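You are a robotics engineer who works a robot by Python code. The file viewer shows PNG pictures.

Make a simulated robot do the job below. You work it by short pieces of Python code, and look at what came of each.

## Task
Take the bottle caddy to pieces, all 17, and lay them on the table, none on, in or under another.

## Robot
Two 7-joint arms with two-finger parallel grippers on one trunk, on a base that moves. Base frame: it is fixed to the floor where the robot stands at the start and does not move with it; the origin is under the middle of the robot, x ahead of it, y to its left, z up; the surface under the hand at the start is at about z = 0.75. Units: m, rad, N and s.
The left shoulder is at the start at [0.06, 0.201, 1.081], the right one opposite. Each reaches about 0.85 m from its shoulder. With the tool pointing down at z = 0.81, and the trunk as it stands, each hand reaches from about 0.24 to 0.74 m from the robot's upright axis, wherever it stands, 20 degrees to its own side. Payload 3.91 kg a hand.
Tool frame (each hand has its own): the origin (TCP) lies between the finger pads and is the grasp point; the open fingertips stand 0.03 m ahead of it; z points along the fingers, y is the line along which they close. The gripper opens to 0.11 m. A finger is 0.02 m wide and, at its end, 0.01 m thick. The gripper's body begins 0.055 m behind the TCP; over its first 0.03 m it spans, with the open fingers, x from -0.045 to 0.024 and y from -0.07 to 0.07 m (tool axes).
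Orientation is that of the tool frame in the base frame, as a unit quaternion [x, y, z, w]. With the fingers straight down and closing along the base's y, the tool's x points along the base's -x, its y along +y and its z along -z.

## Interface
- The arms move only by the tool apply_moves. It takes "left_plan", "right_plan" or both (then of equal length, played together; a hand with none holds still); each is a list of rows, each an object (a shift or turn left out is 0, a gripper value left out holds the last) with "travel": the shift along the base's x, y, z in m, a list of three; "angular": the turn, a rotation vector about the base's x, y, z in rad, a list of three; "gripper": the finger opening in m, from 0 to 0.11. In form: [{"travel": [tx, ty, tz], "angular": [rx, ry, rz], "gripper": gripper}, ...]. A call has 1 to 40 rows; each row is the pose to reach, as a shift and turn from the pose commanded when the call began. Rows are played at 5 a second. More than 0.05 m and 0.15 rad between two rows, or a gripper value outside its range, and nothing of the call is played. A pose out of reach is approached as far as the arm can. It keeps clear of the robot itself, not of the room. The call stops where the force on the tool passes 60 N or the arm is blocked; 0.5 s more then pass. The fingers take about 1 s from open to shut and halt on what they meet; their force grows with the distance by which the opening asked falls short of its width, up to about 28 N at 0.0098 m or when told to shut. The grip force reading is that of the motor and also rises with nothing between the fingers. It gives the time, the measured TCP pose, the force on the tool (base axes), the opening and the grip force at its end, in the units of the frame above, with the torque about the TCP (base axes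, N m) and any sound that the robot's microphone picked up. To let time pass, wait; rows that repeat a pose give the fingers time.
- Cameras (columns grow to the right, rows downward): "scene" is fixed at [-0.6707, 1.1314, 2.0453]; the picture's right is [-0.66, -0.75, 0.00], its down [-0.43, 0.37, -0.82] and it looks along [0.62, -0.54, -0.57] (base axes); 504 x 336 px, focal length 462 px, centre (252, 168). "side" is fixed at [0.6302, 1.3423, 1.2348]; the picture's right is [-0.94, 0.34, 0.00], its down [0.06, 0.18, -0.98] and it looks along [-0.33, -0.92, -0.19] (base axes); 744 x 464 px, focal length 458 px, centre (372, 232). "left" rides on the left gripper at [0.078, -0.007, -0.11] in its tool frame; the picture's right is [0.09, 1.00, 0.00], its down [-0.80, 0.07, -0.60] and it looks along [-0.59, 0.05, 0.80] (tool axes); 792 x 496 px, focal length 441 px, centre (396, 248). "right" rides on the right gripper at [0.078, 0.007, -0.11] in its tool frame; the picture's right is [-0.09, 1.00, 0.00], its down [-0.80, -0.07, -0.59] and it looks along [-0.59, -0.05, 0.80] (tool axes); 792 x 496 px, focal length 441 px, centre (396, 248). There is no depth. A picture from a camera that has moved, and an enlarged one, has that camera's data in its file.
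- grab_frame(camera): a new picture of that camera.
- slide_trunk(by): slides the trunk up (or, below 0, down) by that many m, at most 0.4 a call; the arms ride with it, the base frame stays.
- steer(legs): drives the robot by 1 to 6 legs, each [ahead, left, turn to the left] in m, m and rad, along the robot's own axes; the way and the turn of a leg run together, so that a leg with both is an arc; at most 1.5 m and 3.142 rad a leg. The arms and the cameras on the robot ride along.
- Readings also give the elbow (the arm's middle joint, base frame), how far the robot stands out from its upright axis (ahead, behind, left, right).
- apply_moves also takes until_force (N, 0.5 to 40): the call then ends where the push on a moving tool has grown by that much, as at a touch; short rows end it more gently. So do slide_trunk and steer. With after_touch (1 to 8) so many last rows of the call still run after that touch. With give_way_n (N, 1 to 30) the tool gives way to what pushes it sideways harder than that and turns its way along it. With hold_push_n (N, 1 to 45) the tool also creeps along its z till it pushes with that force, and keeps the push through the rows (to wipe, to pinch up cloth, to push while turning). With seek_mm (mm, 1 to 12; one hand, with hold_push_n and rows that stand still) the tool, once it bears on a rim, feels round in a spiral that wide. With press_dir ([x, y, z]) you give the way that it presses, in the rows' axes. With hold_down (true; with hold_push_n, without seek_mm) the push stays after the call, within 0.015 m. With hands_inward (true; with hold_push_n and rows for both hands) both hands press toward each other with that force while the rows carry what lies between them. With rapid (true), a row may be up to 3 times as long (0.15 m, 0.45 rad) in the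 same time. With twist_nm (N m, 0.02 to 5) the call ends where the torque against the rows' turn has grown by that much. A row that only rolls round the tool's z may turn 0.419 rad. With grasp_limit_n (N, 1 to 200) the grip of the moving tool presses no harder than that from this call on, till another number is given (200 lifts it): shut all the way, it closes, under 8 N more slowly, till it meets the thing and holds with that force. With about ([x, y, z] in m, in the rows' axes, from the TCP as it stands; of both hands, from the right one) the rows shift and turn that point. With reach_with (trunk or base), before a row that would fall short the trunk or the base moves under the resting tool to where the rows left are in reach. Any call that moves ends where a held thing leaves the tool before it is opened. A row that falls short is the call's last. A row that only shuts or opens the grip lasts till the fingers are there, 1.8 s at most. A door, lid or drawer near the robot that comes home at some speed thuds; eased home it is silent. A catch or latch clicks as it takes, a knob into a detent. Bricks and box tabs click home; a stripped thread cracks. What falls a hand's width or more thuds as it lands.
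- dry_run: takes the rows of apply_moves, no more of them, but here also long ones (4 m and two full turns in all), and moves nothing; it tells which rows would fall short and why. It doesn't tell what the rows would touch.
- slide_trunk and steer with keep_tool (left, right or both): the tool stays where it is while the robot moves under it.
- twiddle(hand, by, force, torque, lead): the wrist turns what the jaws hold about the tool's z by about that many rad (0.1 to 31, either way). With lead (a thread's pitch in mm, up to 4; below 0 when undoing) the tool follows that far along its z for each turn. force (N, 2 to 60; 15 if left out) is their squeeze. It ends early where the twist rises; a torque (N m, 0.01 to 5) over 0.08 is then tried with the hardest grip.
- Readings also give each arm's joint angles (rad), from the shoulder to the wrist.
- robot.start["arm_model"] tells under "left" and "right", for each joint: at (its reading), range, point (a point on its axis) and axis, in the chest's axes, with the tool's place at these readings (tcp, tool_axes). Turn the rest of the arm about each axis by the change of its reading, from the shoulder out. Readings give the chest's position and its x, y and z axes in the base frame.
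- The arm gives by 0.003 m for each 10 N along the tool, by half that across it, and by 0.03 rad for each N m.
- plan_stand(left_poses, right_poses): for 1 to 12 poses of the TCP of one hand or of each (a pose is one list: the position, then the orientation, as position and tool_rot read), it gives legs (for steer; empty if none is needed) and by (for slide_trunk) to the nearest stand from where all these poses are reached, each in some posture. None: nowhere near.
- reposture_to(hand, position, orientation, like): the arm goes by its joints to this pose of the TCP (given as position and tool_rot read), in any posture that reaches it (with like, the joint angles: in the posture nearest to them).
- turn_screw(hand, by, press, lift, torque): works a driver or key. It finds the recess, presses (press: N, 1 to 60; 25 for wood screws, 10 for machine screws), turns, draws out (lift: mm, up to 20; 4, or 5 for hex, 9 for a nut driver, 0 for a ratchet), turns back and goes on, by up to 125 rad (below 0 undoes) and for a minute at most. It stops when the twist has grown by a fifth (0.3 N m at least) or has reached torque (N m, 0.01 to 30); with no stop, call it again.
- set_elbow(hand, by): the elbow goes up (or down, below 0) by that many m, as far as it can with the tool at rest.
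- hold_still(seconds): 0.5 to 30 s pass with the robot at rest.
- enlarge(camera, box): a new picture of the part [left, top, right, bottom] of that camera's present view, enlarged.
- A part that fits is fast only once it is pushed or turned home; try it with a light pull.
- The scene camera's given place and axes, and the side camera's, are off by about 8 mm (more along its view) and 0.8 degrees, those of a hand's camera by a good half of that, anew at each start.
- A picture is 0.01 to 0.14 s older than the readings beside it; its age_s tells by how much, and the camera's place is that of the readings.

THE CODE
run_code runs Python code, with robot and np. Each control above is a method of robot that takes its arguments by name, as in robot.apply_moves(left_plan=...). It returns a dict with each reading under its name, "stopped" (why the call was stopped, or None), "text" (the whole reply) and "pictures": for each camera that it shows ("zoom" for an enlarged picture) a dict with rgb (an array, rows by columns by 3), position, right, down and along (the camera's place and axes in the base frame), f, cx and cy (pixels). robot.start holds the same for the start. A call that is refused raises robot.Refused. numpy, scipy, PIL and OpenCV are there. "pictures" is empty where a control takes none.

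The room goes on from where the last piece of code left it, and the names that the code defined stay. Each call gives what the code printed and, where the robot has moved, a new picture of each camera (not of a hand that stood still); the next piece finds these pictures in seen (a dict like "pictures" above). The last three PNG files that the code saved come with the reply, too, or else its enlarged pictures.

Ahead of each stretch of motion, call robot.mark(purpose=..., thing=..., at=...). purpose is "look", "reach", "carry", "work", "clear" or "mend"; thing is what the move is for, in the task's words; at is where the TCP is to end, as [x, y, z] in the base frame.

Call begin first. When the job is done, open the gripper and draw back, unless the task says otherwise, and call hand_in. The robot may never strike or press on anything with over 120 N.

Request:
begin()

```text
The code runs in /workdir/runs/start0.
time: 0.0
left_position: [0.3931, 0.2701, 1.2302]
left_tool_rot: [0.0, 1.0, 0.0, -0.001]
left_wrist_force: [-0.1, 0.1, 0.7]
left_torque: [0.02, 0.02, -0.01]
left_grip_width: 0.1103
left_grasp_force: 0.0
left_joint angles: [-0.154, 0.075, 0.019, 1.435, -0.349, 1.688, 0.141]
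left_elbow: [0.0839, 0.3124, 1.4007]
right_position: [0.4278, -0.1234, 1.193]
right_tool_rot: [0.0, 1.0, -0.001, -0.001]
right_wrist_force: [0.1, -0.9, 0.6]
right_torque: [0.0, 0.01, 0.0]
right_grip_width: 0.1098
right_grasp_force: 0.1
right_joint angles: [-0.789, 0.326, -0.442, 1.429, -0.19, 1.541, 0.377]
right_elbow: [0.1357, -0.2417, 1.4063]
trunk travel left (down, up): [-0.525, 0.065]
robot x, y, heading: [-0.0016, 0.0004, -0.001]
stands out: [0.476, 0.287, 0.38, 0.306]
chest position: [0.0013, 0.0003, 1.0799]
chest axes: [[1.0, 0.0, -0.0014], [0.0, 1.0, -0.0004], [0.0014, 0.0004, 1.0]]
at 0 s; pictures: scene, right, left, side
```

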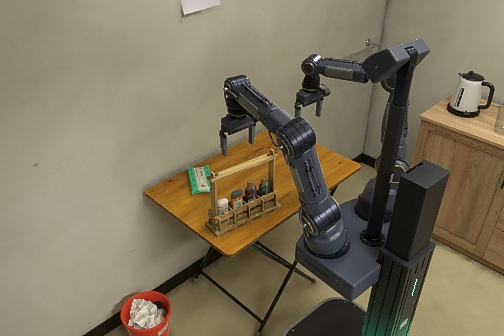

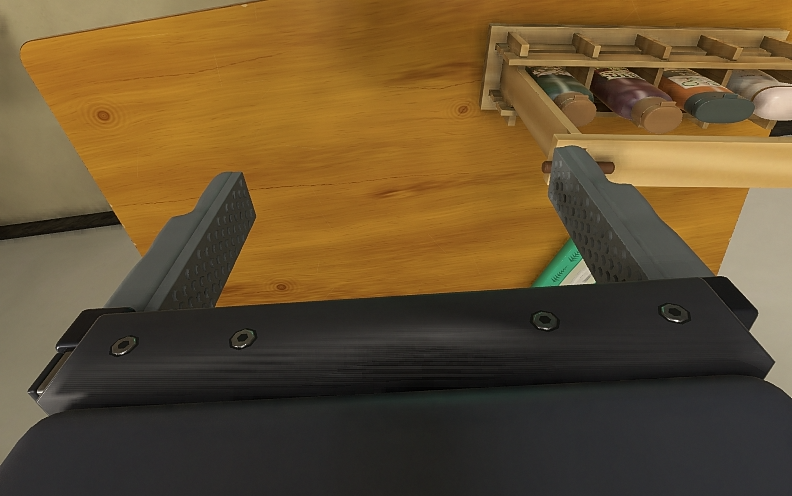

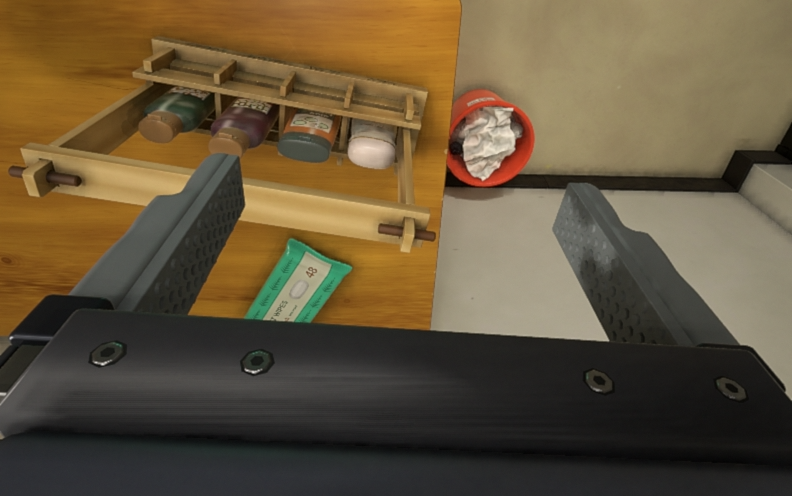

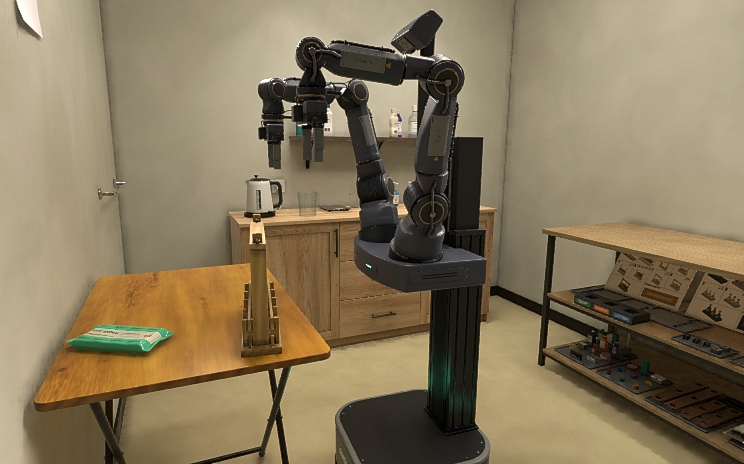

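```python
import numpy as np, cv2
from PIL import Image
print(robot.start.keys())
for c,p in robot.start['pictures'].items():
    print(c,{k:(v if k!='rgb' else v.shape) for k,v in p.items()})
r=robot.enlarge(camera='scene',box=[190,135,300,245])
r=robot.enlarge(camera='left',box=[0,20,250,270])
r=robot.enlarge(camera='left',box=[220,40,460,270])
```

```text
dict_keys(['stopped', 'text', 'time', 'left_position', 'left_tool_rot', 'left_wrist_force', 'left_torque', 'left_grip_width', 'left_grasp_force', 'left_joint angles', 'left_elbow', 'right_position', 'right_tool_rot', 'right_wrist_force', 'right_torque', 'right_grip_width', 'right_grasp_force', 'right_joint angles', 'right_elbow', 'trunk travel left (down, up)', 'robot x, y, heading', 'stands out', 'chest position', 'chest axes', 'pictures', 'arm_model'])
scene {'position': array([-0.6707,  1.1314,  2.0453]), 'right': array([-0.6559, -0.7548,  0.    ]), 'down': array([-0.4267,  0.3708, -0.8249]), 'along': array([ 0.6227, -0.5411, -0.5653]), 'f': 461.6, 'cx': 252.0, 'cy': 168.0, 'age_s': 0.049, 'rgb': (336, 504, 3)}
right {'position': array([ 0.349 , -0.1167,  1.3035]), 'right': array([8.730e-02, 9.962e-01, 5.000e-04]), 'down': array([ 0.801 , -0.0705,  0.5945]), 'along': array([ 0.5922, -0.0515, -0.8041]), 'f': 440.7, 'cx': 396.0, 'cy': 248.0, 'age_s': 0.057, 'rgb': (496, 792, 3)}
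left {'position': array([0.314 , 0.2641, 1.3402]), 'right': array([-8.89e-02,  9.96e-01,  3.00e-04]), 'down': array([0.8018, 0.0714, 0.5933]), 'along': array([ 0.5909,  0.053 , -0.805 ]), 'f': 440.7, 'cx': 396.0, 'cy': 248.0, 'age_s': 0.043, 'rgb': (496, 792, 3)}
side {'position': array([0.6302, 1.3423, 1.2348]), 'right': array([-0.942 ,  0.3356,  0.    ]), 'down': array([ 0.0643,  0.1804, -0.9815]), 'along': array([-0.3294, -0.9245, -0.1915]), 'f': 457.8, 'cx': 372.0, 'cy': 232.0, 'age_s': 0.101, 'rgb': (464, 744, 3)}
at 0 s; pictures: 002_zoom.png, 003_zoom.png, 004_zoom.png
```

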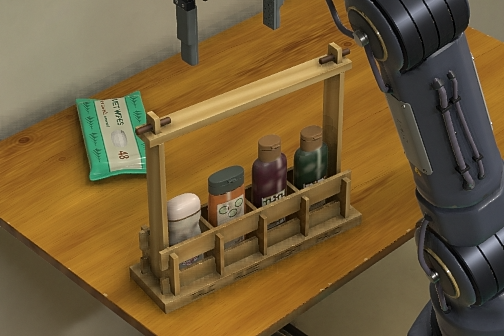

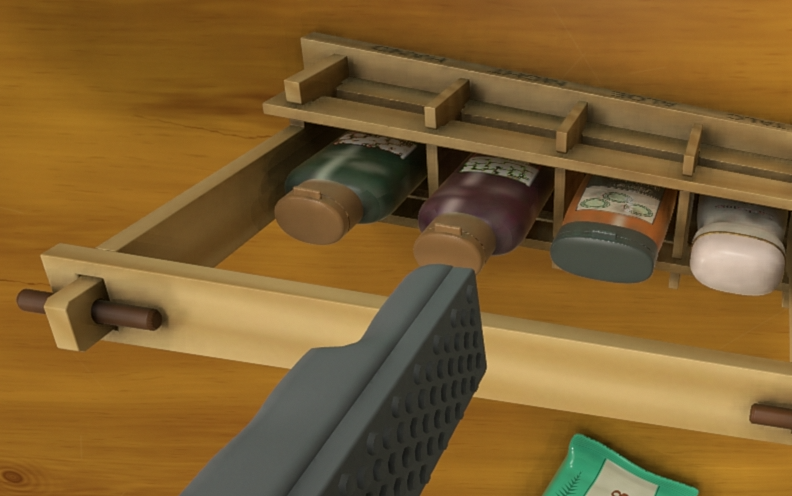

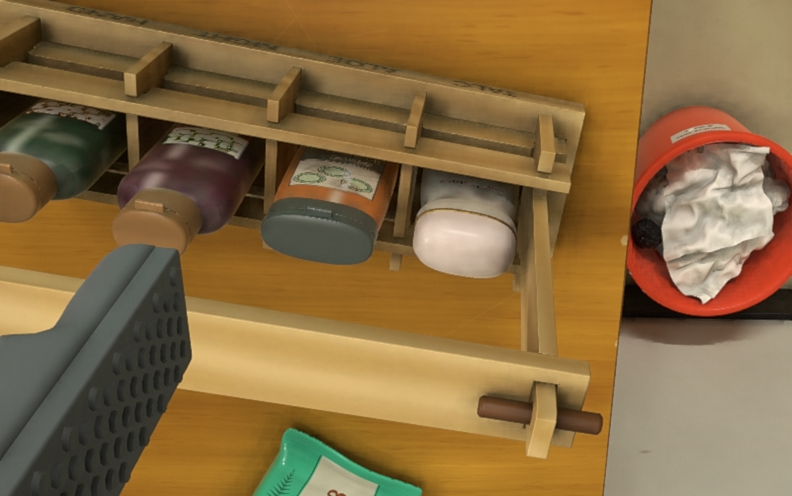

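```python
Z={}
Z['side1']=robot.enlarge(camera='side',box=[180,205,340,365])['pictures']['zoom']
Z['r1']=robot.enlarge(camera='right',box=[470,10,650,200])['pictures']['zoom']
Z['r2']=robot.enlarge(camera='right',box=[620,10,792,200])['pictures']['zoom']
print({k:v for k,v in Z['side1'].items() if k!='rgb'})
```

```text
{'position': array([0.6302, 1.3423, 1.2348]), 'right': array([-0.942 ,  0.3356,  0.    ]), 'down': array([ 0.0643,  0.1804, -0.9815]), 'along': array([-0.3294, -0.9245, -0.1915]), 'f': 1327.6, 'cx': 696.8, 'cy': 78.3, 'age_s': 0.101}
at 0 s; pictures: 005_zoom.png, 006_zoom.png, 007_zoom.png
```

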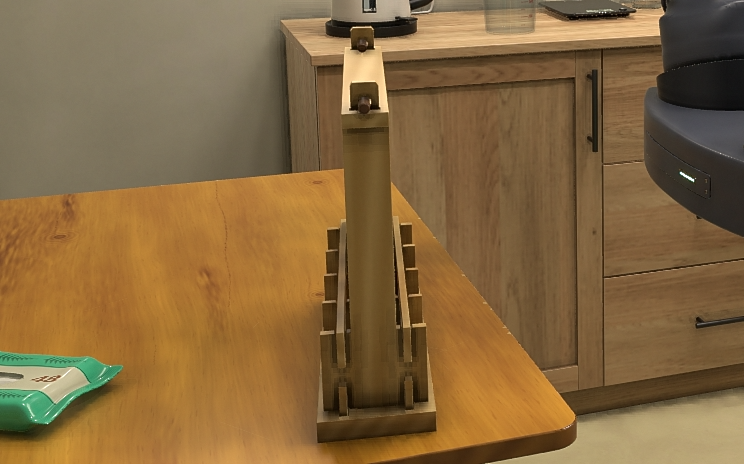

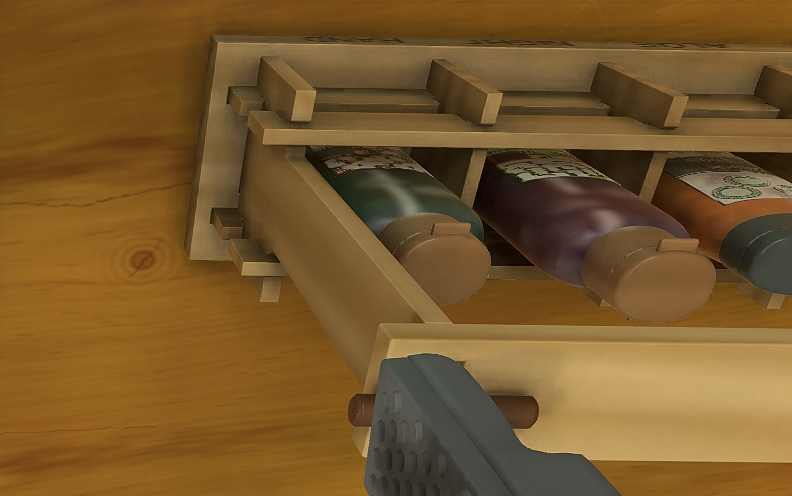

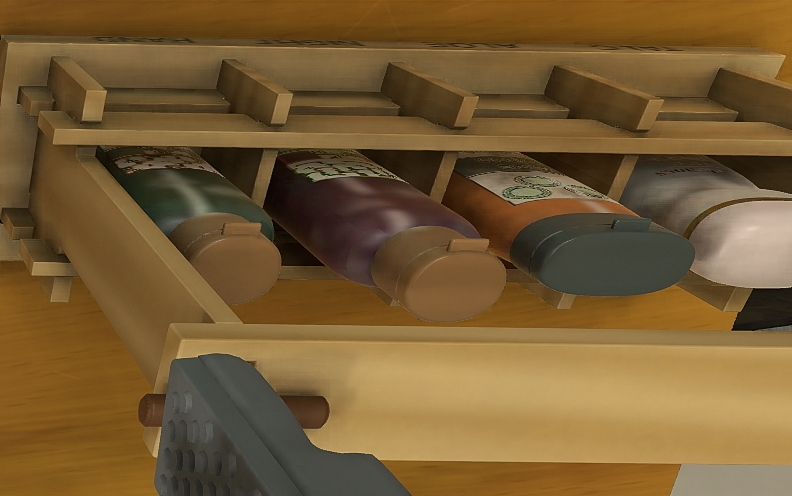

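```python
Z['sc1']=robot.enlarge(camera='scene',box=[200,185,284,241])['pictures']['zoom']
Z['sc2']=robot.enlarge(camera='scene',box=[200,140,284,196])['pictures']['zoom']
Z['side2']=robot.enlarge(camera='side',box=[205,280,329,360])['pictures']['zoom']
```

```text
at 0 s; pictures: 008_zoom.png, 009_zoom.png, 010_zoom.png
```

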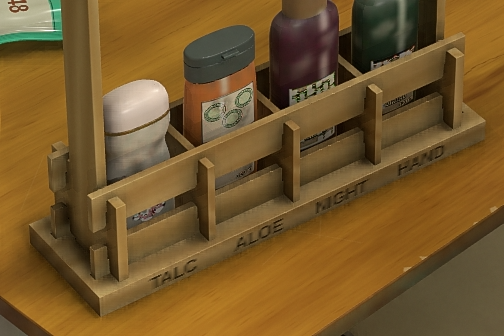

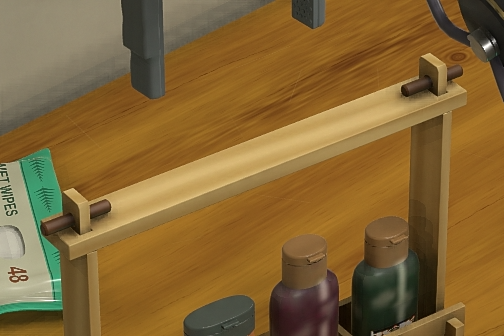

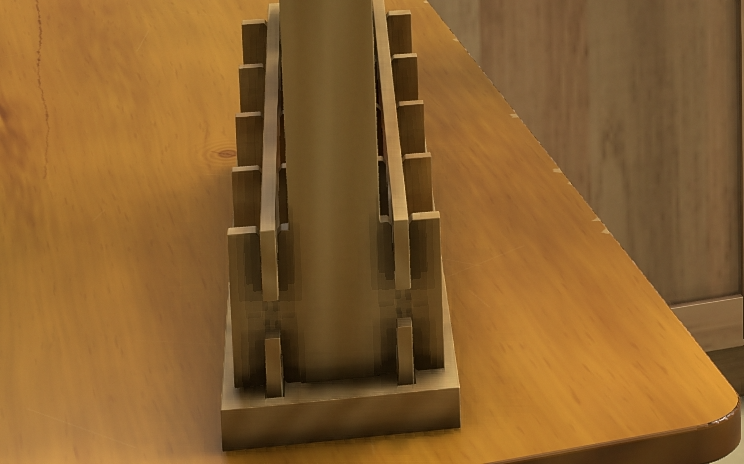

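```python
P0=robot.start['pictures']
def ray(p,u,v):
    d=np.array(p['along'])+np.array(p['right'])*(u-p['cx'])/p['f']+np.array(p['down'])*(v-p['cy'])/p['f']
    return np.array(p['position'],float),d/np.linalg.norm(d)
def onz(p,u,v,z):
    o,d=ray(p,u,v); return o+d*(z-o[2])/d[2]
def proj(p,X):
    X=np.asarray(X,float)-np.array(p['position']); w=X@np.array(p['along'])
    return np.stack([p['cx']+p['f']*(X@np.array(p['right']))/w,p['cy']+p['f']*(X@np.array(p['down']))/w],-1)
def tri(*obs):
    A=np.zeros((3,3));b=np.zeros(3);R=[]
    for p,u,v in obs:
        o,d=ray(p,u,v);M=np.eye(3)-np.outer(d,d);A+=M;b+=M@o;R.append((o,M))
    X=np.linalg.solve(A,b)
    return X,[round(float(np.linalg.norm(M@(X-o)))*1000,1) for o,M in R]
np.set_printoptions(precision=4,suppress=True,linewidth=160)
Z['l1']=robot.enlarge(camera='left',box=[0,120,140,220])['pictures']['zoom']
Z['l2']=robot.enlarge(camera='left',box=[340,170,480,270])['pictures']['zoom']
Z['l3']=robot.enlarge(camera='left',box=[110,20,270,120])['pictures']['zoom']
for c,pts in {'scene':[(143,192),(228,255),(362,166),(270,129)],'side':[(34,404),(330,352),(97,277),(265,262)],'right':[(20,45),(155,262),(755,160),(722,275),(300,0)],'left':[(461,0),(432,325)]}.items():
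    print(c,[onz(P0[c],u,v,0.75) for u,v in pts])
```

```text
scene [array([0.9381, 0.3996, 0.75  ]), array([0.3651, 0.3551, 0.75  ]), array([ 0.409 , -0.5348,  0.75  ]), array([ 0.9841, -0.4416,  0.75  ])]
side [array([0.9679, 0.3866, 0.75  ]), array([0.3859, 0.3614, 0.75  ]), array([ 1.0389, -0.5236,  0.75  ]), array([ 0.4312, -0.536 ,  0.75  ])]
right [array([ 0.4254, -0.5627,  0.75  ]), array([ 0.7506, -0.5385,  0.75  ]), array([0.6511, 0.3478, 0.75  ]), array([0.8582, 0.3746, 0.75  ]), array([ 0.4085, -0.2279,  0.75  ])]
left [array([0.3796, 0.3469, 0.75  ]), array([0.9231, 0.3877, 0.75  ])]
at 0 s; pictures: 011_zoom.png, 012_zoom.png, 013_zoom.png
```

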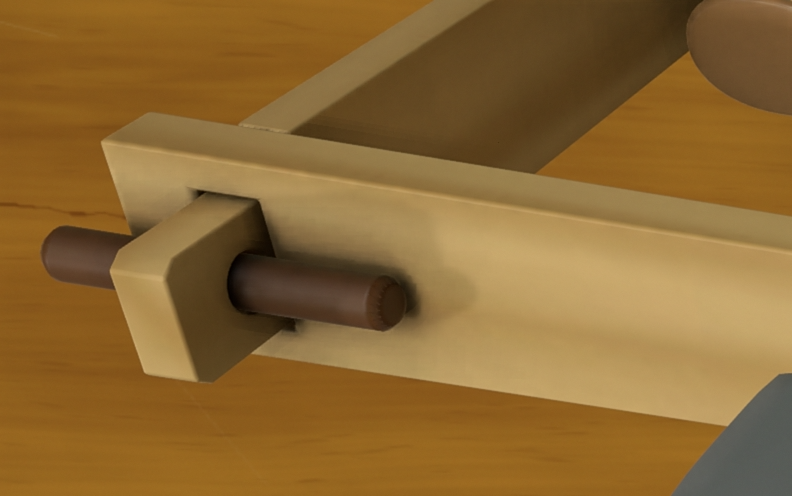

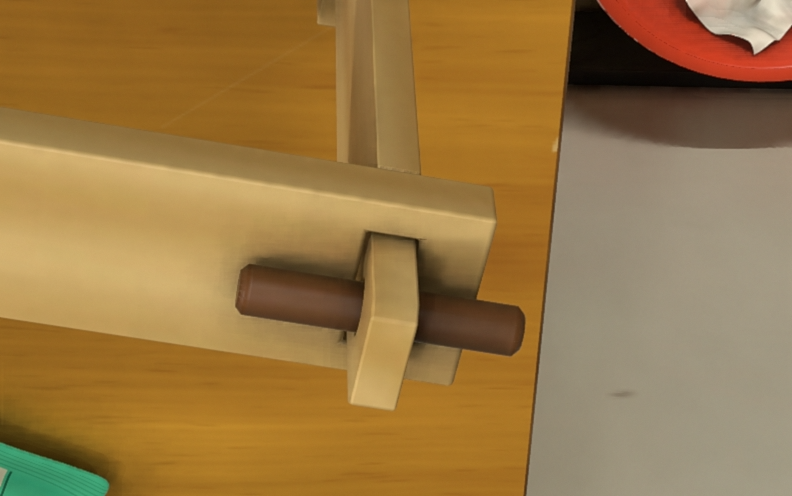

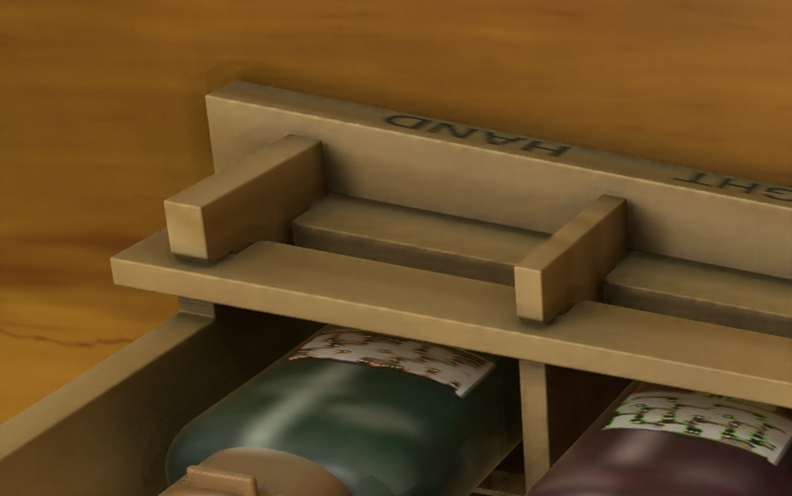

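```python
def T(name,*o):
    X,e=tri(*[(Z[k] if k in Z else P0[k],u,v) for k,u,v in o]); print(name,X,e); return X
T('bar nr top',('l1',102,142),('r1',378,338))
T('bar nr bot',('l1',152,113),('r1',382,323))
T('pegR out',('l1',45,252),('r1',350,410))
T('pegR in',('l1',392,303),('r1',538,412))
T('base nr top',('l3',206,96),('r1',212,42))
T('uslat nr top',('l3',111,259),('r1',263,128))
T('postR ear',('l3',165,202),('r1',296,92))
T('div1 ear',('l3',515,265),('r1',488,93))
T('bar nl top',('l2',496,220),('sc2',78,243),('side1',388,112))
T('bar fl top',('l2',450,385),('side1',342,114))
T('pegL out',('l2',522,331),('sc2',45,227),('side1',365,105))
T('pegL in',('l2',238,289),('sc2',108,207))
T('bar nr top',('l1',102,142),('r1',378,338),('sc2',466,93))
T('base nl top',('left',428,91),('sc1',101,297),('side2',460,387))
T('base nl bot',('sc1',101,317),('side2',460,428))
T('base fl top',('sc1',29,224),('side2',221,410))
Z['l4']=robot.enlarge(camera='left',box=[280,60,440,160])['pictures']['zoom']
Z['l5']=robot.enlarge(camera='left',box=[125,80,285,180])['pictures']['zoom']
Z['l6']=robot.enlarge(camera='left',box=[265,95,425,195])['pictures']['zoom']
```

```text
bar nr top [ 0.4813 -0.0182  1.0129] [1.8, 1.8]
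bar nr bot [ 0.48   -0.0151  1.005 ] [1.3, 1.3]
pegR out [ 0.4967 -0.0265  1.0227] [1.7, 1.7]
pegR in [0.5022 0.0245 1.0213] [1.5, 1.5]
base nr top [ 0.4521 -0.0204  0.7604] [1.0, 1.0]
uslat nr top [ 0.4702 -0.0129  0.8348] [1.1, 1.1]
postR ear [ 0.4587 -0.0003  0.8304] [0.5, 0.5]
div1 ear [0.4661 0.0738 0.828 ] [0.6, 0.6]
bar nl top [0.5142 0.3082 1.009 ] [5.2, 7.4, 3.7]
bar fl top [0.5525 0.3086 1.0117] [0.1, 0.1]
pegL out [0.533  0.317  1.0166] [3.2, 6.2, 3.6]
pegL in [0.5338 0.2659 1.0057] [4.6, 4.6]
bar nr top [ 0.4838 -0.0168  1.0035] [7.8, 1.4, 7.1]
base nl top [0.4864 0.3194 0.7571] [2.3, 4.7, 5.9]
base nl bot [0.4883 0.3164 0.7371] [5.3, 5.3]
base fl top [0.5813 0.3084 0.756 ] [5.7, 5.7]
at 0 s; pictures: 014_zoom.png, 015_zoom.png, 016_zoom.png
```

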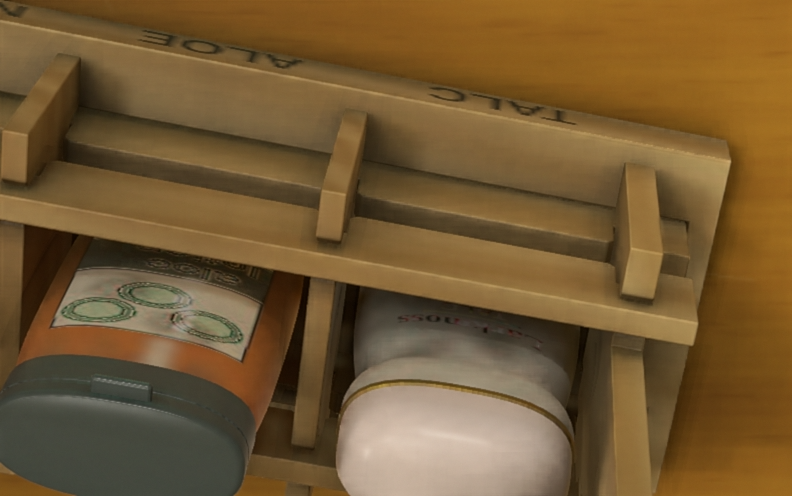

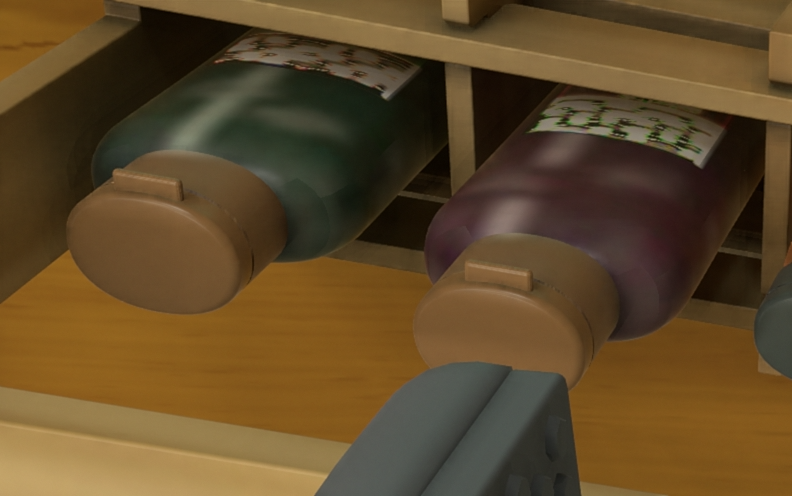

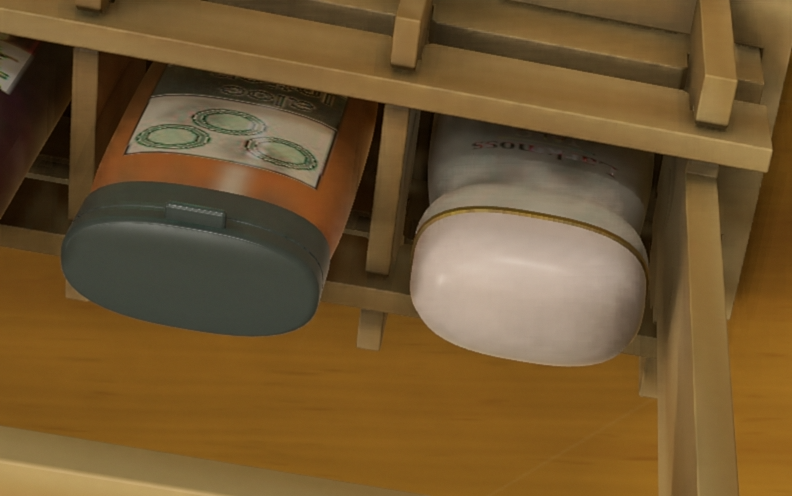

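```python
import json
print(json.dumps(robot.start['arm_model'],default=lambda a:np.round(a,4).tolist()))
def ortho(p,z,x0=0.3,x1=1.1,y0=-0.65,y1=0.5,res=0.0015):
    xs=np.arange(x1,x0,-res);ys=np.arange(y1,y0,-res)
    X,Y=np.meshgrid(xs,ys,indexing='ij')
    uv=proj(p,np.stack([X,Y,np.full_like(X,z)],-1)).astype(np.float32)
    im=cv2.remap(np.ascontiguousarray(p['rgb']),uv[...,0]-.5,uv[...,1]-.5,cv2.INTER_CUBIC)
    for x in np.arange(np.ceil(x0*10)/10,x1,0.1):
        r=int((x1-x)/res);cv2.line(im,(0,r),(im.shape[1],r),(255,255,255),1);cv2.putText(im,'%.1f'%x,(2,r-2),0,0.4,(255,255,0),1)
    for y in np.arange(np.ceil(y0*10)/10,y1,0.1):
        c=int((y1-y)/res);cv2.line(im,(c,0),(c,im.shape[0]),(255,255,255),1);cv2.putText(im,'%.1f'%y,(c+2,12),0,0.4,(255,255,0),1)
    return im
Zs=robot.enlarge(camera='scene',box=[130,110,380,270])['pictures']['zoom']
Zd=robot.enlarge(camera='side',box=[20,230,350,430])['pictures']['zoom']
Image.fromarray(ortho(Zs,0.747)).save('o1.png');Image.fromarray(ortho(Zd,0.747)).save('o2.png');Image.fromarray(ortho(P0['left'],0.747)).save('o3.png')
```

```text
{"left": {"at": [-0.15341, 0.07418, 0.01955, 1.43396, -0.34854, 1.68826, 0.1412], "range": [[-2.25147, 2.25147], [-1.46608, 2.05949], [-2.56563, 2.56563], [0.03491, 2.6529], [-2.86234, 2.86234], [-2.00713, 2.00713], [-3.00197, 3.00197]], "point": [[0.0587, 0.1459, -0.1508], [0.0585, 0.201, 0.0004], [0.0658, 0.2346, 0.0958], [0.0828, 0.3129, 0.3184], [0.181, 0.2989, 0.3303], [0.3895, 0.2693, 0.3555], [0.3896, 0.2693, 0.2855]], "axis": [[-0.0013, 0.3426, 0.9395], [0.1533, 0.9285, -0.3383], [-0.072, -0.331, -0.9409], [0.1725, 0.925, -0.3386], [-0.983, 0.1398, -0.1189], [0.1407, 0.9901, 0.0006], [-0.0018, -0.0004, 1.0]], "slides": [false, false, false, false, false, false, false], "tcp":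 [0.3899, 0.2693, 0.1505], "tool_axes": [[-1.0, 0.0, -0.0018], [0.0, 1.0, 0.0004], [0.0018, 0.0004, -1.0]]}, "right": {"at": [-0.78976, 0.32568, -0.44174, 1.42995, -0.18972, 1.54113, 0.37664], "range": [[-2.25147, 2.25147], [-1.46608, 2.05949], [-2.56563, 2.56563], [0.03491, 2.6529], [-2.86234, 2.86234], [-2.00713, 2.00713], [-3.00197, 3.00197]], "point": [[0.0587, -0.1466, -0.1509], [0.0585, -0.2018, 0.0002], [0.0812, -0.2131, 0.0984], [0.1342, -0.2396, 0.3275], [0.227, -0.2028, 0.3247], [0.4241, -0.1247, 0.3189], [0.4243, -0.1246, 0.2489]], "axis": [[0.0013, 0.3433, -0.9393], [-0.7105, 0.6613, 0.2407], [0.2239, -0.1118, 0.9682], [-0.3571, 0.9149, 0.1882], [0.9293, 0.3683, -0.0274], [-0.3684, 0.9297, -0.0003], [0.0023, 0.0006, -1.0]], "slides": [false, false, false, false, false, false, false], "tcp": [0.4246, -0.1246, 0.1139], "tool_axes": [[-1.0, -0.0007, -0.0023], [-0.0007, 1.0, 0.0005], [0.0023, 0.0006, -1.0]]}}
at 0 s; pictures: o1.png, o2.png, o3.png
```

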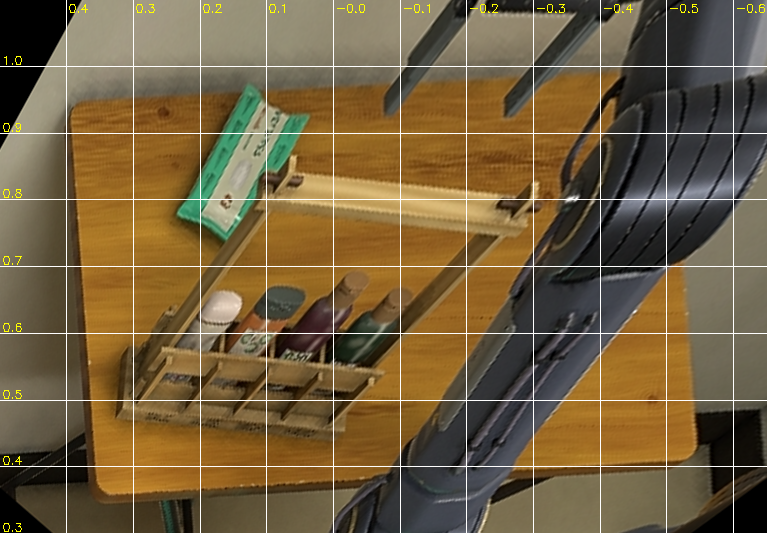

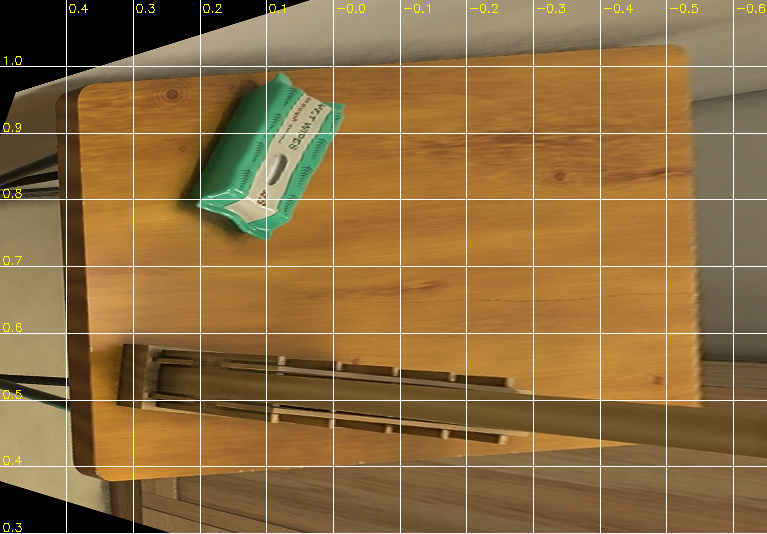

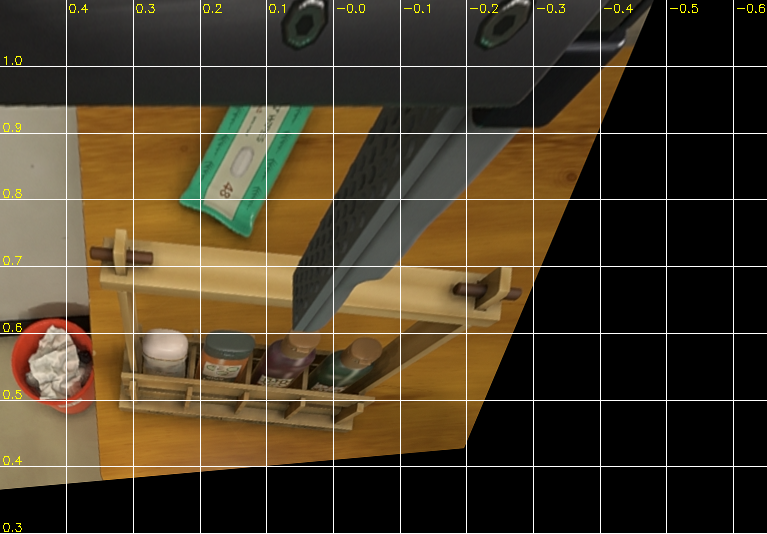

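```python
from scipy.spatial.transform import Rotation as Rot, Slerp
Z['h1']=robot.enlarge(camera='side',box=[235,30,385,180])['pictures']['zoom']
Z['h2']=robot.enlarge(camera='scene',box=[200,50,350,160])['pictures']['zoom']
S=robot.start
def draw(p,segs,name=None,scale=1):
    im=np.ascontiguousarray(p['rgb']).copy()
    if scale!=1: im=cv2.resize(im,None,fx=scale,fy=scale,interpolation=cv2.INTER_CUBIC)
    for s in segs:
        a,b=s[0],s[1];c=s[2] if len(s)>2 else (0,255,255)
        if min((np.array(a)-p['position'])@p['along'],(np.array(b)-p['position'])@p['along'])<0.01: continue
        A=(proj(p,a)*scale-.5)*16;B=(proj(p,b)*scale-.5)*16
        if max(abs(A).max(),abs(B).max())>1e6: continue
        cv2.line(im,tuple(int(x) for x in A),tuple(int(x) for x in B),c,1,cv2.LINE_AA,4)
    if name: Image.fromarray(im).save(name)
    return im
def boxsegs(lo,hi,R=np.eye(3),t=np.zeros(3),c=(0,255,255)):
    import itertools
    V=[np.array([(lo,hi)[i][0],(lo,hi)[j][1],(lo,hi)[k][2]]) for i,j,k in itertools.product((0,1),repeat=3)]
    return [(R@V[a]+t,R@V[b]+t,c) for a in range(8) for b in range(a+1,8) if bin(a^b).count('1')==1]
segs=[]
for h in('left','right'):
    R=Rot.from_quat(S[h+'_tool_rot']).as_matrix();t=np.array(S[h+'_position'])
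    segs+=boxsegs([-0.045,-0.07,-0.085],[0.024,0.07,-0.055],R,t)+boxsegs([-.01,.055,-.05],[.01,.065,.03],R,t,(255,0,0))+boxsegs([-.01,-.065,-.05],[.01,-.055,.03],R,t,(255,0,0))
    segs+=boxsegs([0.076,-0.002,-0.112],[0.08,0.002,-0.108],R,t,(0,255,0))
draw(Z['h1'],segs,'a.png',2);draw(Z['h2'],segs,'b.png',2)
Image.fromarray(cv2.resize(Z['h1']['rgb'],None,fx=2,fy=2,interpolation=cv2.INTER_CUBIC)).save('c.png')
```

```text
at 0 s; pictures: a.png, b.png, c.png
```

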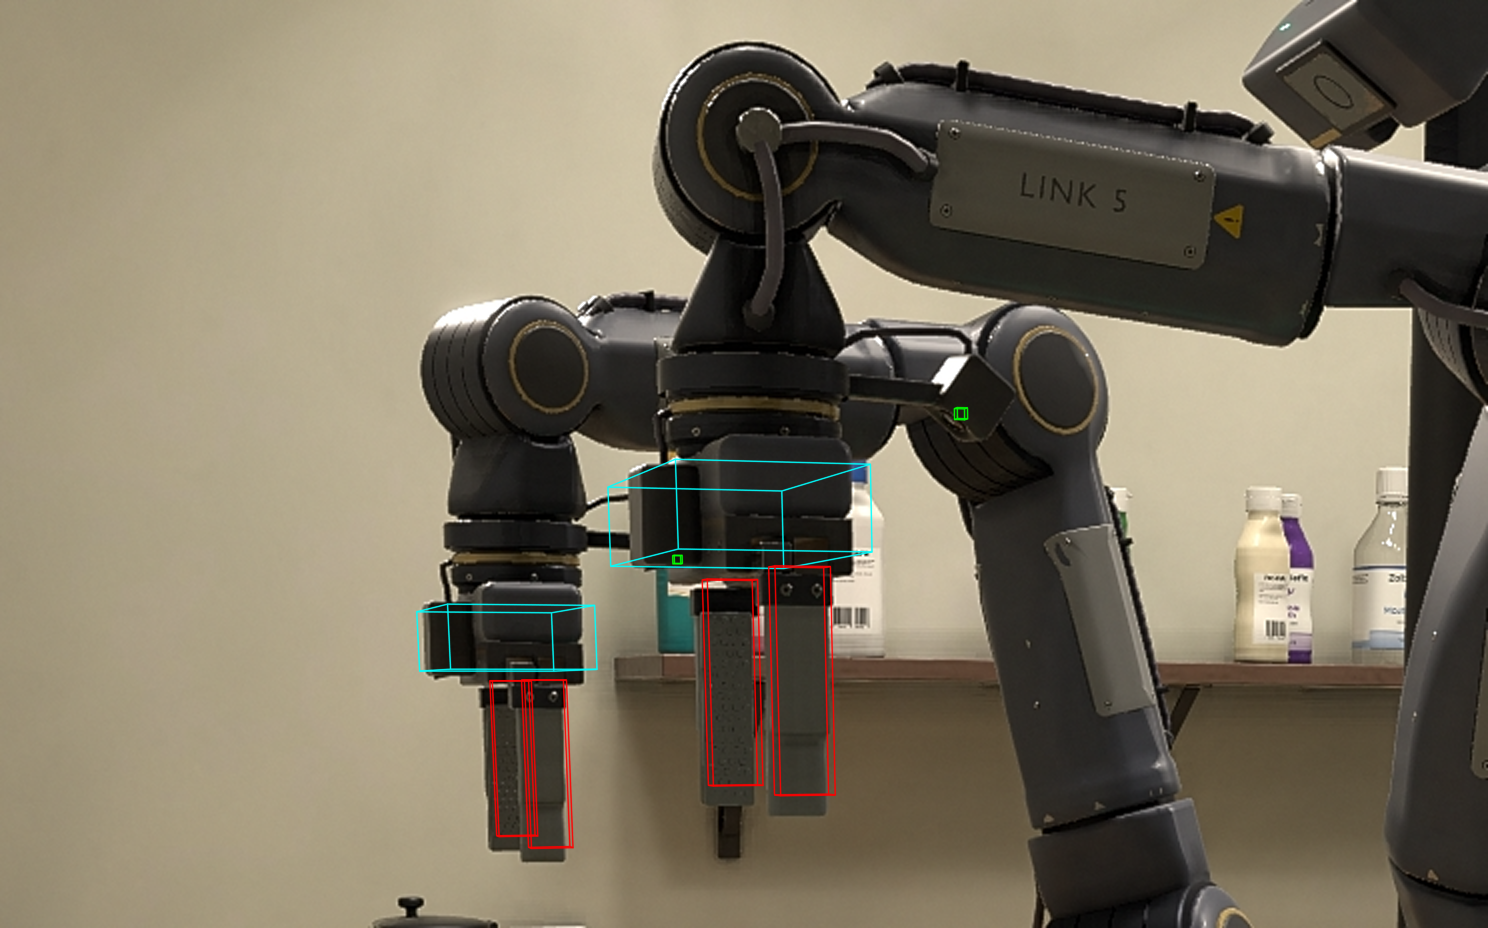

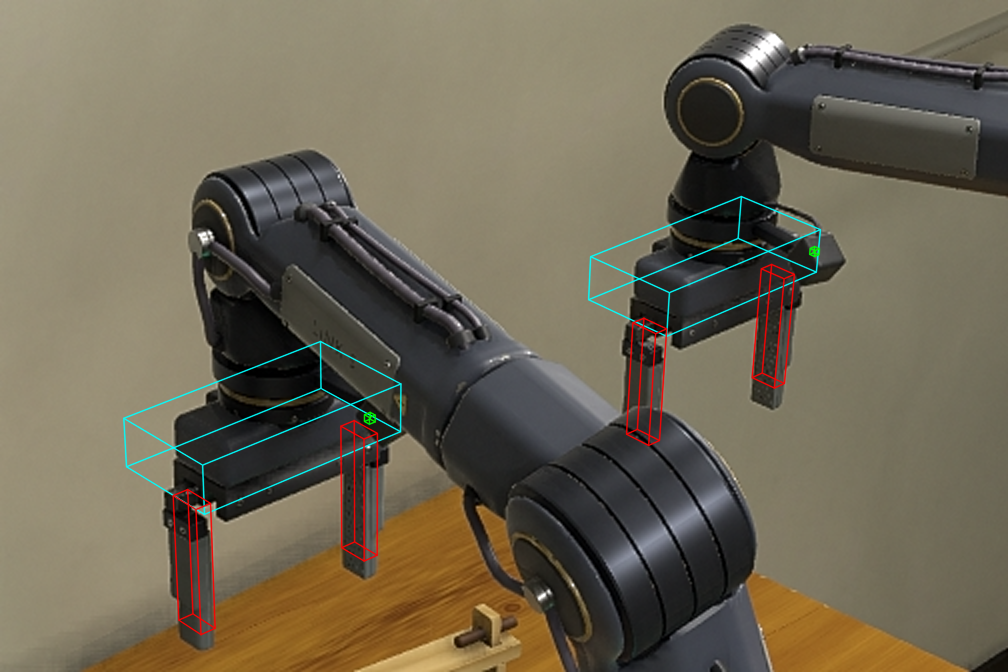

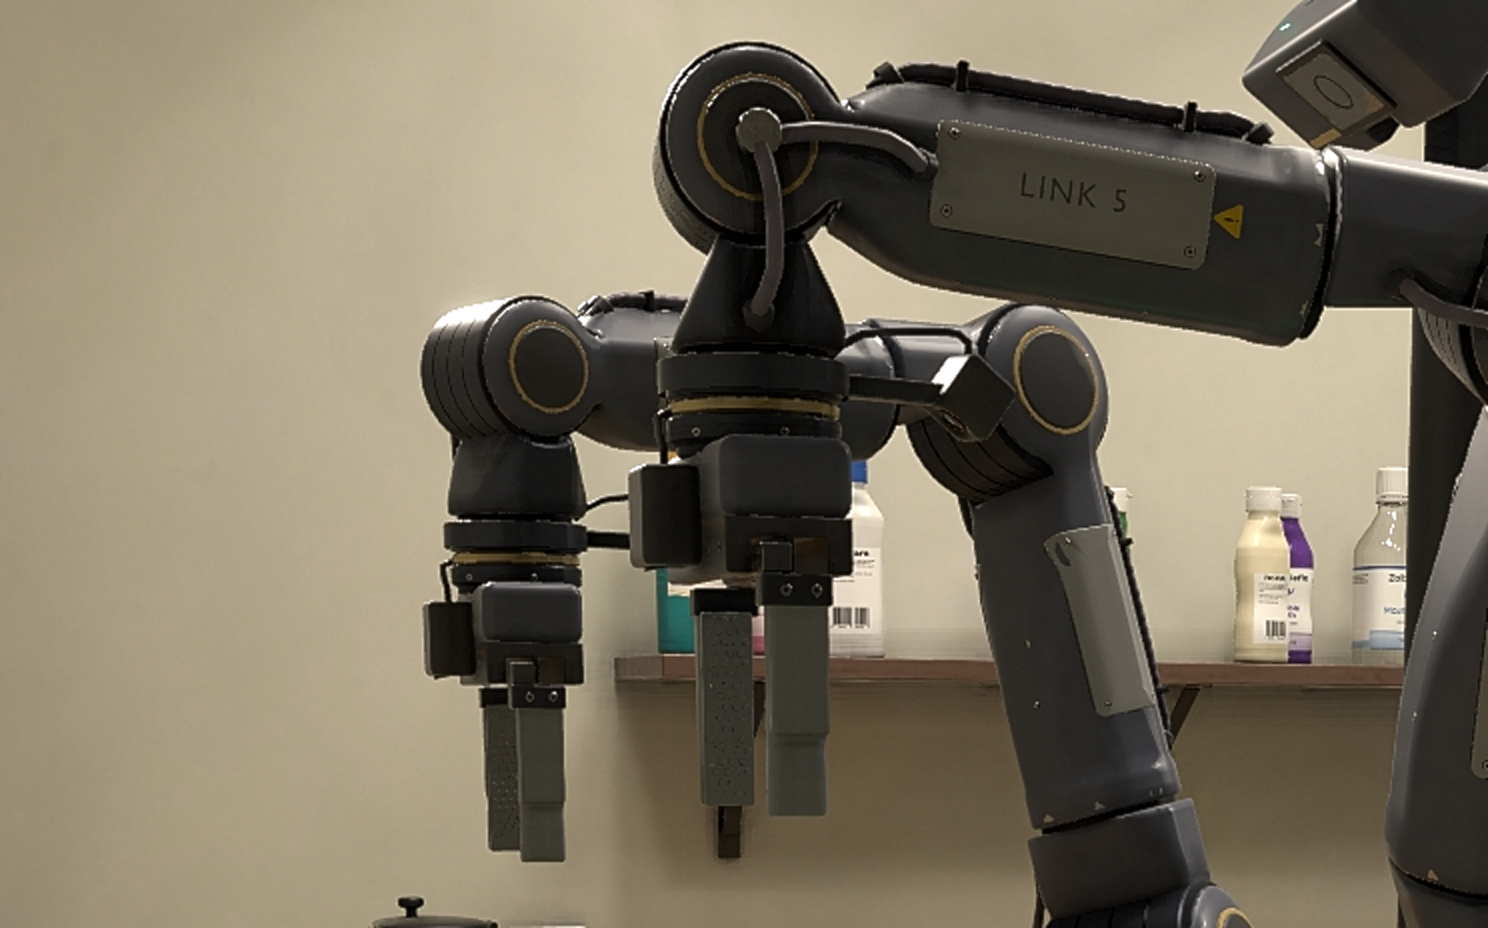

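```python
import time, pickle
def hires(cam,k=3,rows=2):
    # stitched k-times picture of the upper part of a hand camera's view
    W,H=792,496; w,h=W//k,(H*1.0)/k
    out=None;tiles=[]
    for j in range(rows):
        for i in range(k):
            p=robot.enlarge(camera=cam,box=[i*W/k,j*H/k,(i+1)*W/k,(j+1)*H/k])['pictures']['zoom'];tiles.append(p)
    return tiles
t=time.time()
H0={c:hires(c,2,2) for c in('left','right')}
print(time.time()-t)
for p in H0['left']: print(p['rgb'].shape,p['f'],p['cx'],p['cy'],p['position'])
F0={}
for c,bs in {'left':[[170,140,302,222.67],[520,170,652,252.67]],'right':[[170,160,302,242.67],[510,135,642,217.67]]}.items():
    F0[c]=[robot.enlarge(camera=c,box=b)['pictures']['zoom'] for b in bs]
for c in F0:
    ims=[]
    R=Rot.from_quat(S[c+'_tool_rot']).as_matrix();t=np.array(S[c+'_position'])
    segs=boxsegs([-.01,.055,-.05],[.01,.065,.03],R,t,(255,0,0))+boxsegs([-.01,-.065,-.05],[.01,-.055,.03],R,t,(255,0,0))
    for p in F0[c]:
        q=dict(p);q['rgb']=np.clip((p['rgb']/255.)**0.7*255,0,255).astype(np.uint8)
        ims.append(draw(q,segs));print(p['rgb'].shape,p['f'],p['cx'],p['cy'])
    Image.fromarray(np.hstack(ims)).save('f_%s.png'%c)
```

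```text
7.57257080078125
(496, 792, 3) 881.5 792.0 496.0 [0.314  0.2641 1.3402]
(496, 792, 3) 881.5 0.0 496.0 [0.314  0.2641 1.3402]
(496, 792, 3) 881.5 792.0 0.0 [0.314  0.2641 1.3402]
(496, 792, 3) 881.5 0.0 0.0 [0.314  0.2641 1.3402]
(496, 792, 3) 2643.4 1355.6 647.7
(496, 792, 3) 2643.4 -743.5 467.8
(496, 792, 3) 2643.4 1355.6 527.8
(496, 792, 3) 2643.4 -683.6 677.7
at 0 s; pictures: f_left.png, f_right.png
```

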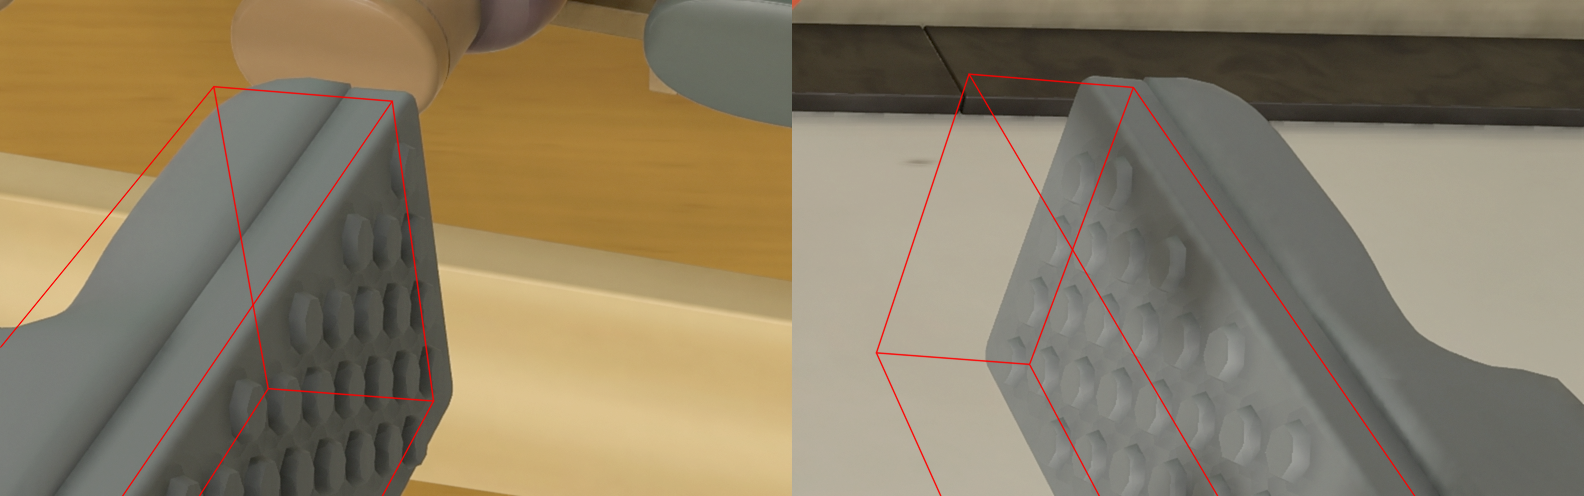

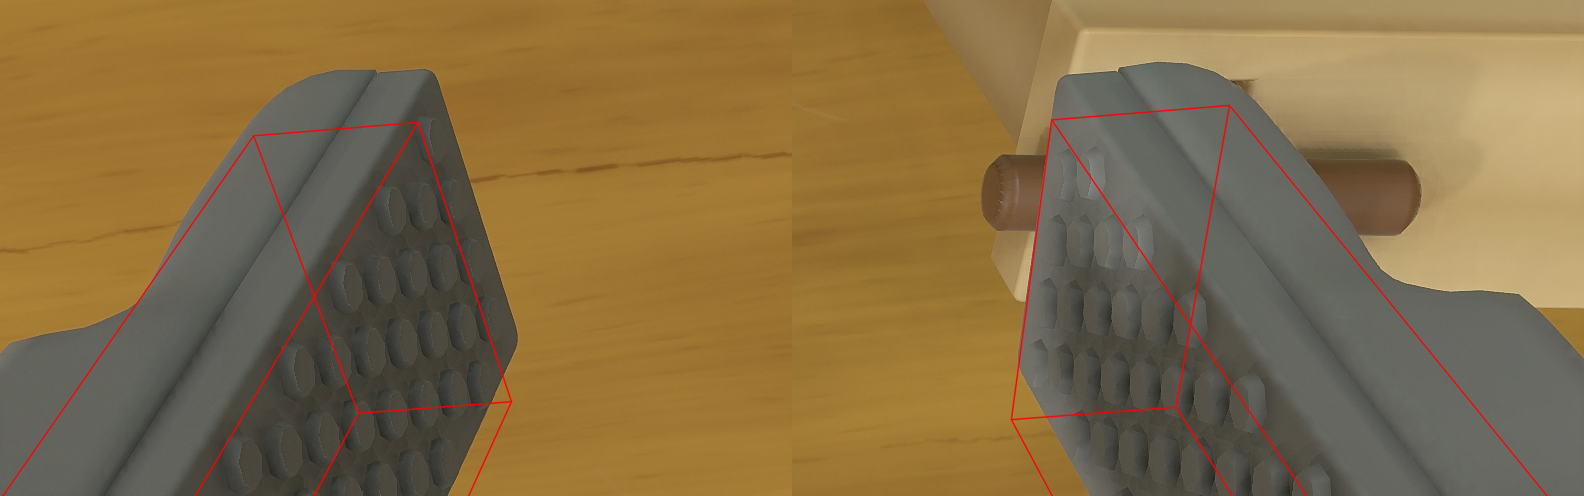

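```python
UP=np.array([0,0,1.])
def unit(v): v=np.asarray(v,float);return v/np.linalg.norm(v)
def frame(z,x):
    z=unit(z);x=np.asarray(x,float);x=unit(x-z*(x@z));return Rot.from_matrix(np.stack([x,np.cross(z,x),z],1))
LAST=dict(robot.start)
CMD={h:[np.array(S[h+'_position']),Rot.from_quat(S[h+'_tool_rot']),0.11] for h in('left','right')}
def meas(h,r=None):
    r=r or LAST;return np.array(r[h+'_position']),Rot.from_quat(r[h+'_tool_rot'])
def plan(h,wps,v=0.04,w=0.13,blend=0.03,acc=3,n=None,start=None):
    """wps: list of (pos,rot,grip[,blend]); gives absolute rows along a rounded, eased path"""
    p0,R0,g0=start or CMD[h]
    K=[(np.array(p0,float),R0,g0,0)]
    for q in wps:
        K.append((np.array(q[0],float) if q[0] is not None else K[-1][0],q[1] if len(q)>1 and q[1] is not None else K[-1][1],q[2] if len(q)>2 and q[2] is not None else K[-1][2],q[3] if len(q)>3 else blend))
    L=[max(np.linalg.norm(b[0]-a[0]),(b[1]*a[1].inv()).magnitude()*v/w,1e-5) for a,b in zip(K,K[1:])]
    def at(i,f):
        a,b=K[i],K[i+1];return a[0]+(b[0]-a[0])*f,Rot.from_rotvec((b[1]*a[1].inv()).as_rotvec()*f)*a[1],a[2]+(b[2]-a[2])*f
    def mix(a,b,f): return a[0]+(b[0]-a[0])*f,Rot.from_rotvec((b[1]*a[1].inv()).as_rotvec()*f)*a[1],a[2]+(b[2]-a[2])*f
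    B=[0]+[min(K[i][3],L[i-1]*0.5,L[i]*0.5) for i in range(1,len(K)-1)]+[0]
    D=[]
    for i in range(len(L)):
        for f in np.linspace(B[i]/L[i],1-B[i+1]/L[i],25): D.append(at(i,f))
        if i<len(L)-1 and B[i+1]>0:
            a=at(i,1-B[i+1]/L[i]);m=at(i,1);c=at(i+1,B[i+1]/L[i+1])
            for f in np.linspace(0,1,12)[1:-1]: D.append(mix(mix(a,m,f),mix(m,c,f),f))
    s=np.r_[0,np.cumsum([max(np.linalg.norm(b[0]-a[0])/v,(b[1]*a[1].inv()).magnitude()/w,1e-7) for a,b in zip(D,D[1:])])]
    def prof(n): return np.array([min(1,(k+1)/acc,(n-k)/acc) for k in range(n)])
    m=1
    while prof(m).sum()<s[-1]: m+=1
    m=max(m,n or 0);pr=prof(m);ss=np.cumsum(pr)/pr.sum()*s[-1]
    out=[]
    for x in ss:
        i=min(np.searchsorted(s,x,side='right')-1,len(D)-2);out.append(mix(D[i],D[i+1],min(1,(x-s[i])/(s[i+1]-s[i]))))
    return out
def rel(h,rows):
    p0,R0,_=CMD[h]
    return [dict(travel=[float(x) for x in p-p0],angular=[float(x) for x in (R*R0.inv()).as_rotvec()],gripper=float(np.clip(g,0,0.11))) for p,R,g in rows]
def report(r,hs):
    for h in hs:
        p,R=meas(h,r)
        print(' ',h,'p',p,'err mm',np.round((p-CMD[h][0])*1000,1),'deg',np.round(np.degrees((R*CMD[h][1].inv()).as_rotvec()),2),'F',r[h+'_wrist_force'],'T',r[h+'_torque'],'w',r[h+'_grip_width'],'g',r[h+'_grasp_force'])
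    extra=[l for l in r['text'].split('\n') if not l.startswith(('left_','right_','time','trunk travel','robot x','stands out','chest'))]
    print('  t',r['time'],'stopped:',r['stopped'],extra)
def play(left=None,right=None,dry=False,quiet=False,**kw):
    global LAST
    P={h:list(x) for h,x in(('left',left),('right',right)) if x}
    n=max(len(x) for x in P.values())
    for h in P: P[h]+=[P[h][-1]]*(n-len(P[h]))
    if dry:
        k=int(np.ceil(n/40));r=robot.dry_run(**{h+'_plan':rel(h,P[h][::-1][::k][::-1]) for h in P});print(n,'rows;',r['text']);return r
    parts=int(np.ceil(n/40));sz=int(np.ceil(n/parts))
    for i in range(0,n,sz):
        r=robot.apply_moves(**{h+'_plan':rel(h,P[h][i:i+sz]) for h in P},**kw);LAST=r
        for h in P:
            e=P[h][i:i+sz][-1]
            if r['stopped']: p,R=meas(h,r);CMD[h]=[p,R,e[2]]
            else: CMD[h]=[e[0].copy(),e[1],e[2]]
        if r['stopped']: break
    if not quiet or r['stopped']: report(r,P)
    return r
def both(lw,rw,**kw):
    a=plan('left',lw,**kw);b=plan('right',rw,**kw);n=max(len(a),len(b))
    return dict(left=plan('left',lw,n=n,**kw),right=plan('right',rw,n=n,**kw))
def grip(h,g,n=1): return [(CMD[h][0],CMD[h][1],g)]*n
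# arm model
AM=S['arm_model']
def fk(h,q,r=None):
    r=r or LAST;m=AM[h];R=np.eye(3);t=np.zeros(3);pts=[];ax=[]
    for i in range(7):
        pts.append(R@np.array(m['point'][i])+t);ax.append(R@unit(m['axis'][i]))
        Ri=Rot.from_rotvec(unit(m['axis'][i])*(q[i]-m['at'][i])).as_matrix();p=np.array(m['point'][i])
        t=t+R@(p-Ri@p);R=R@Ri
    C=np.array(r['chest axes']).T;c=np.array(r['chest position'])
    return C@(R@np.array(m['tcp'])+t)+c,Rot.from_matrix(C@R@np.array(m['tool_axes']).T),np.array(pts)@C.T+c,np.array(ax)@C.T
def ik(h,p,R,q0,r=None):
    q=np.array(q0,float);lo,hi=np.array(AM[h]['range']).T
    for it in range(60):
        tp,tR,pts,ax=fk(h,q,r);e=np.r_[p-tp,(R*tR.inv()).as_rotvec()*0.3]
        if np.linalg.norm(e)<2e-4: break
        J=np.vstack([np.cross(ax,tp-pts).T,ax.T*0.3])
        q=np.clip(q+np.clip(J.T@np.linalg.solve(J@J.T+1e-4*np.eye(6),e),-.2,.2),lo+0.03,hi-0.03)
    return q,np.linalg.norm(e),pts
U=unit([0.1,0.995,0]);W=np.array([U[1],-U[0],0])
preL=np.array([0.531,0.318,1.095]);preR=np.array([0.497,-0.026,1.095])
RL=frame(-UP,U);RR=frame(-UP,-U)
pl=both([(preL,RL,0.04)],[(preR,RR,0.04)])
play(dry=True,**pl)
```

```text
15 rows; every row is in reach
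at 0 s; pictures: scene, side
```

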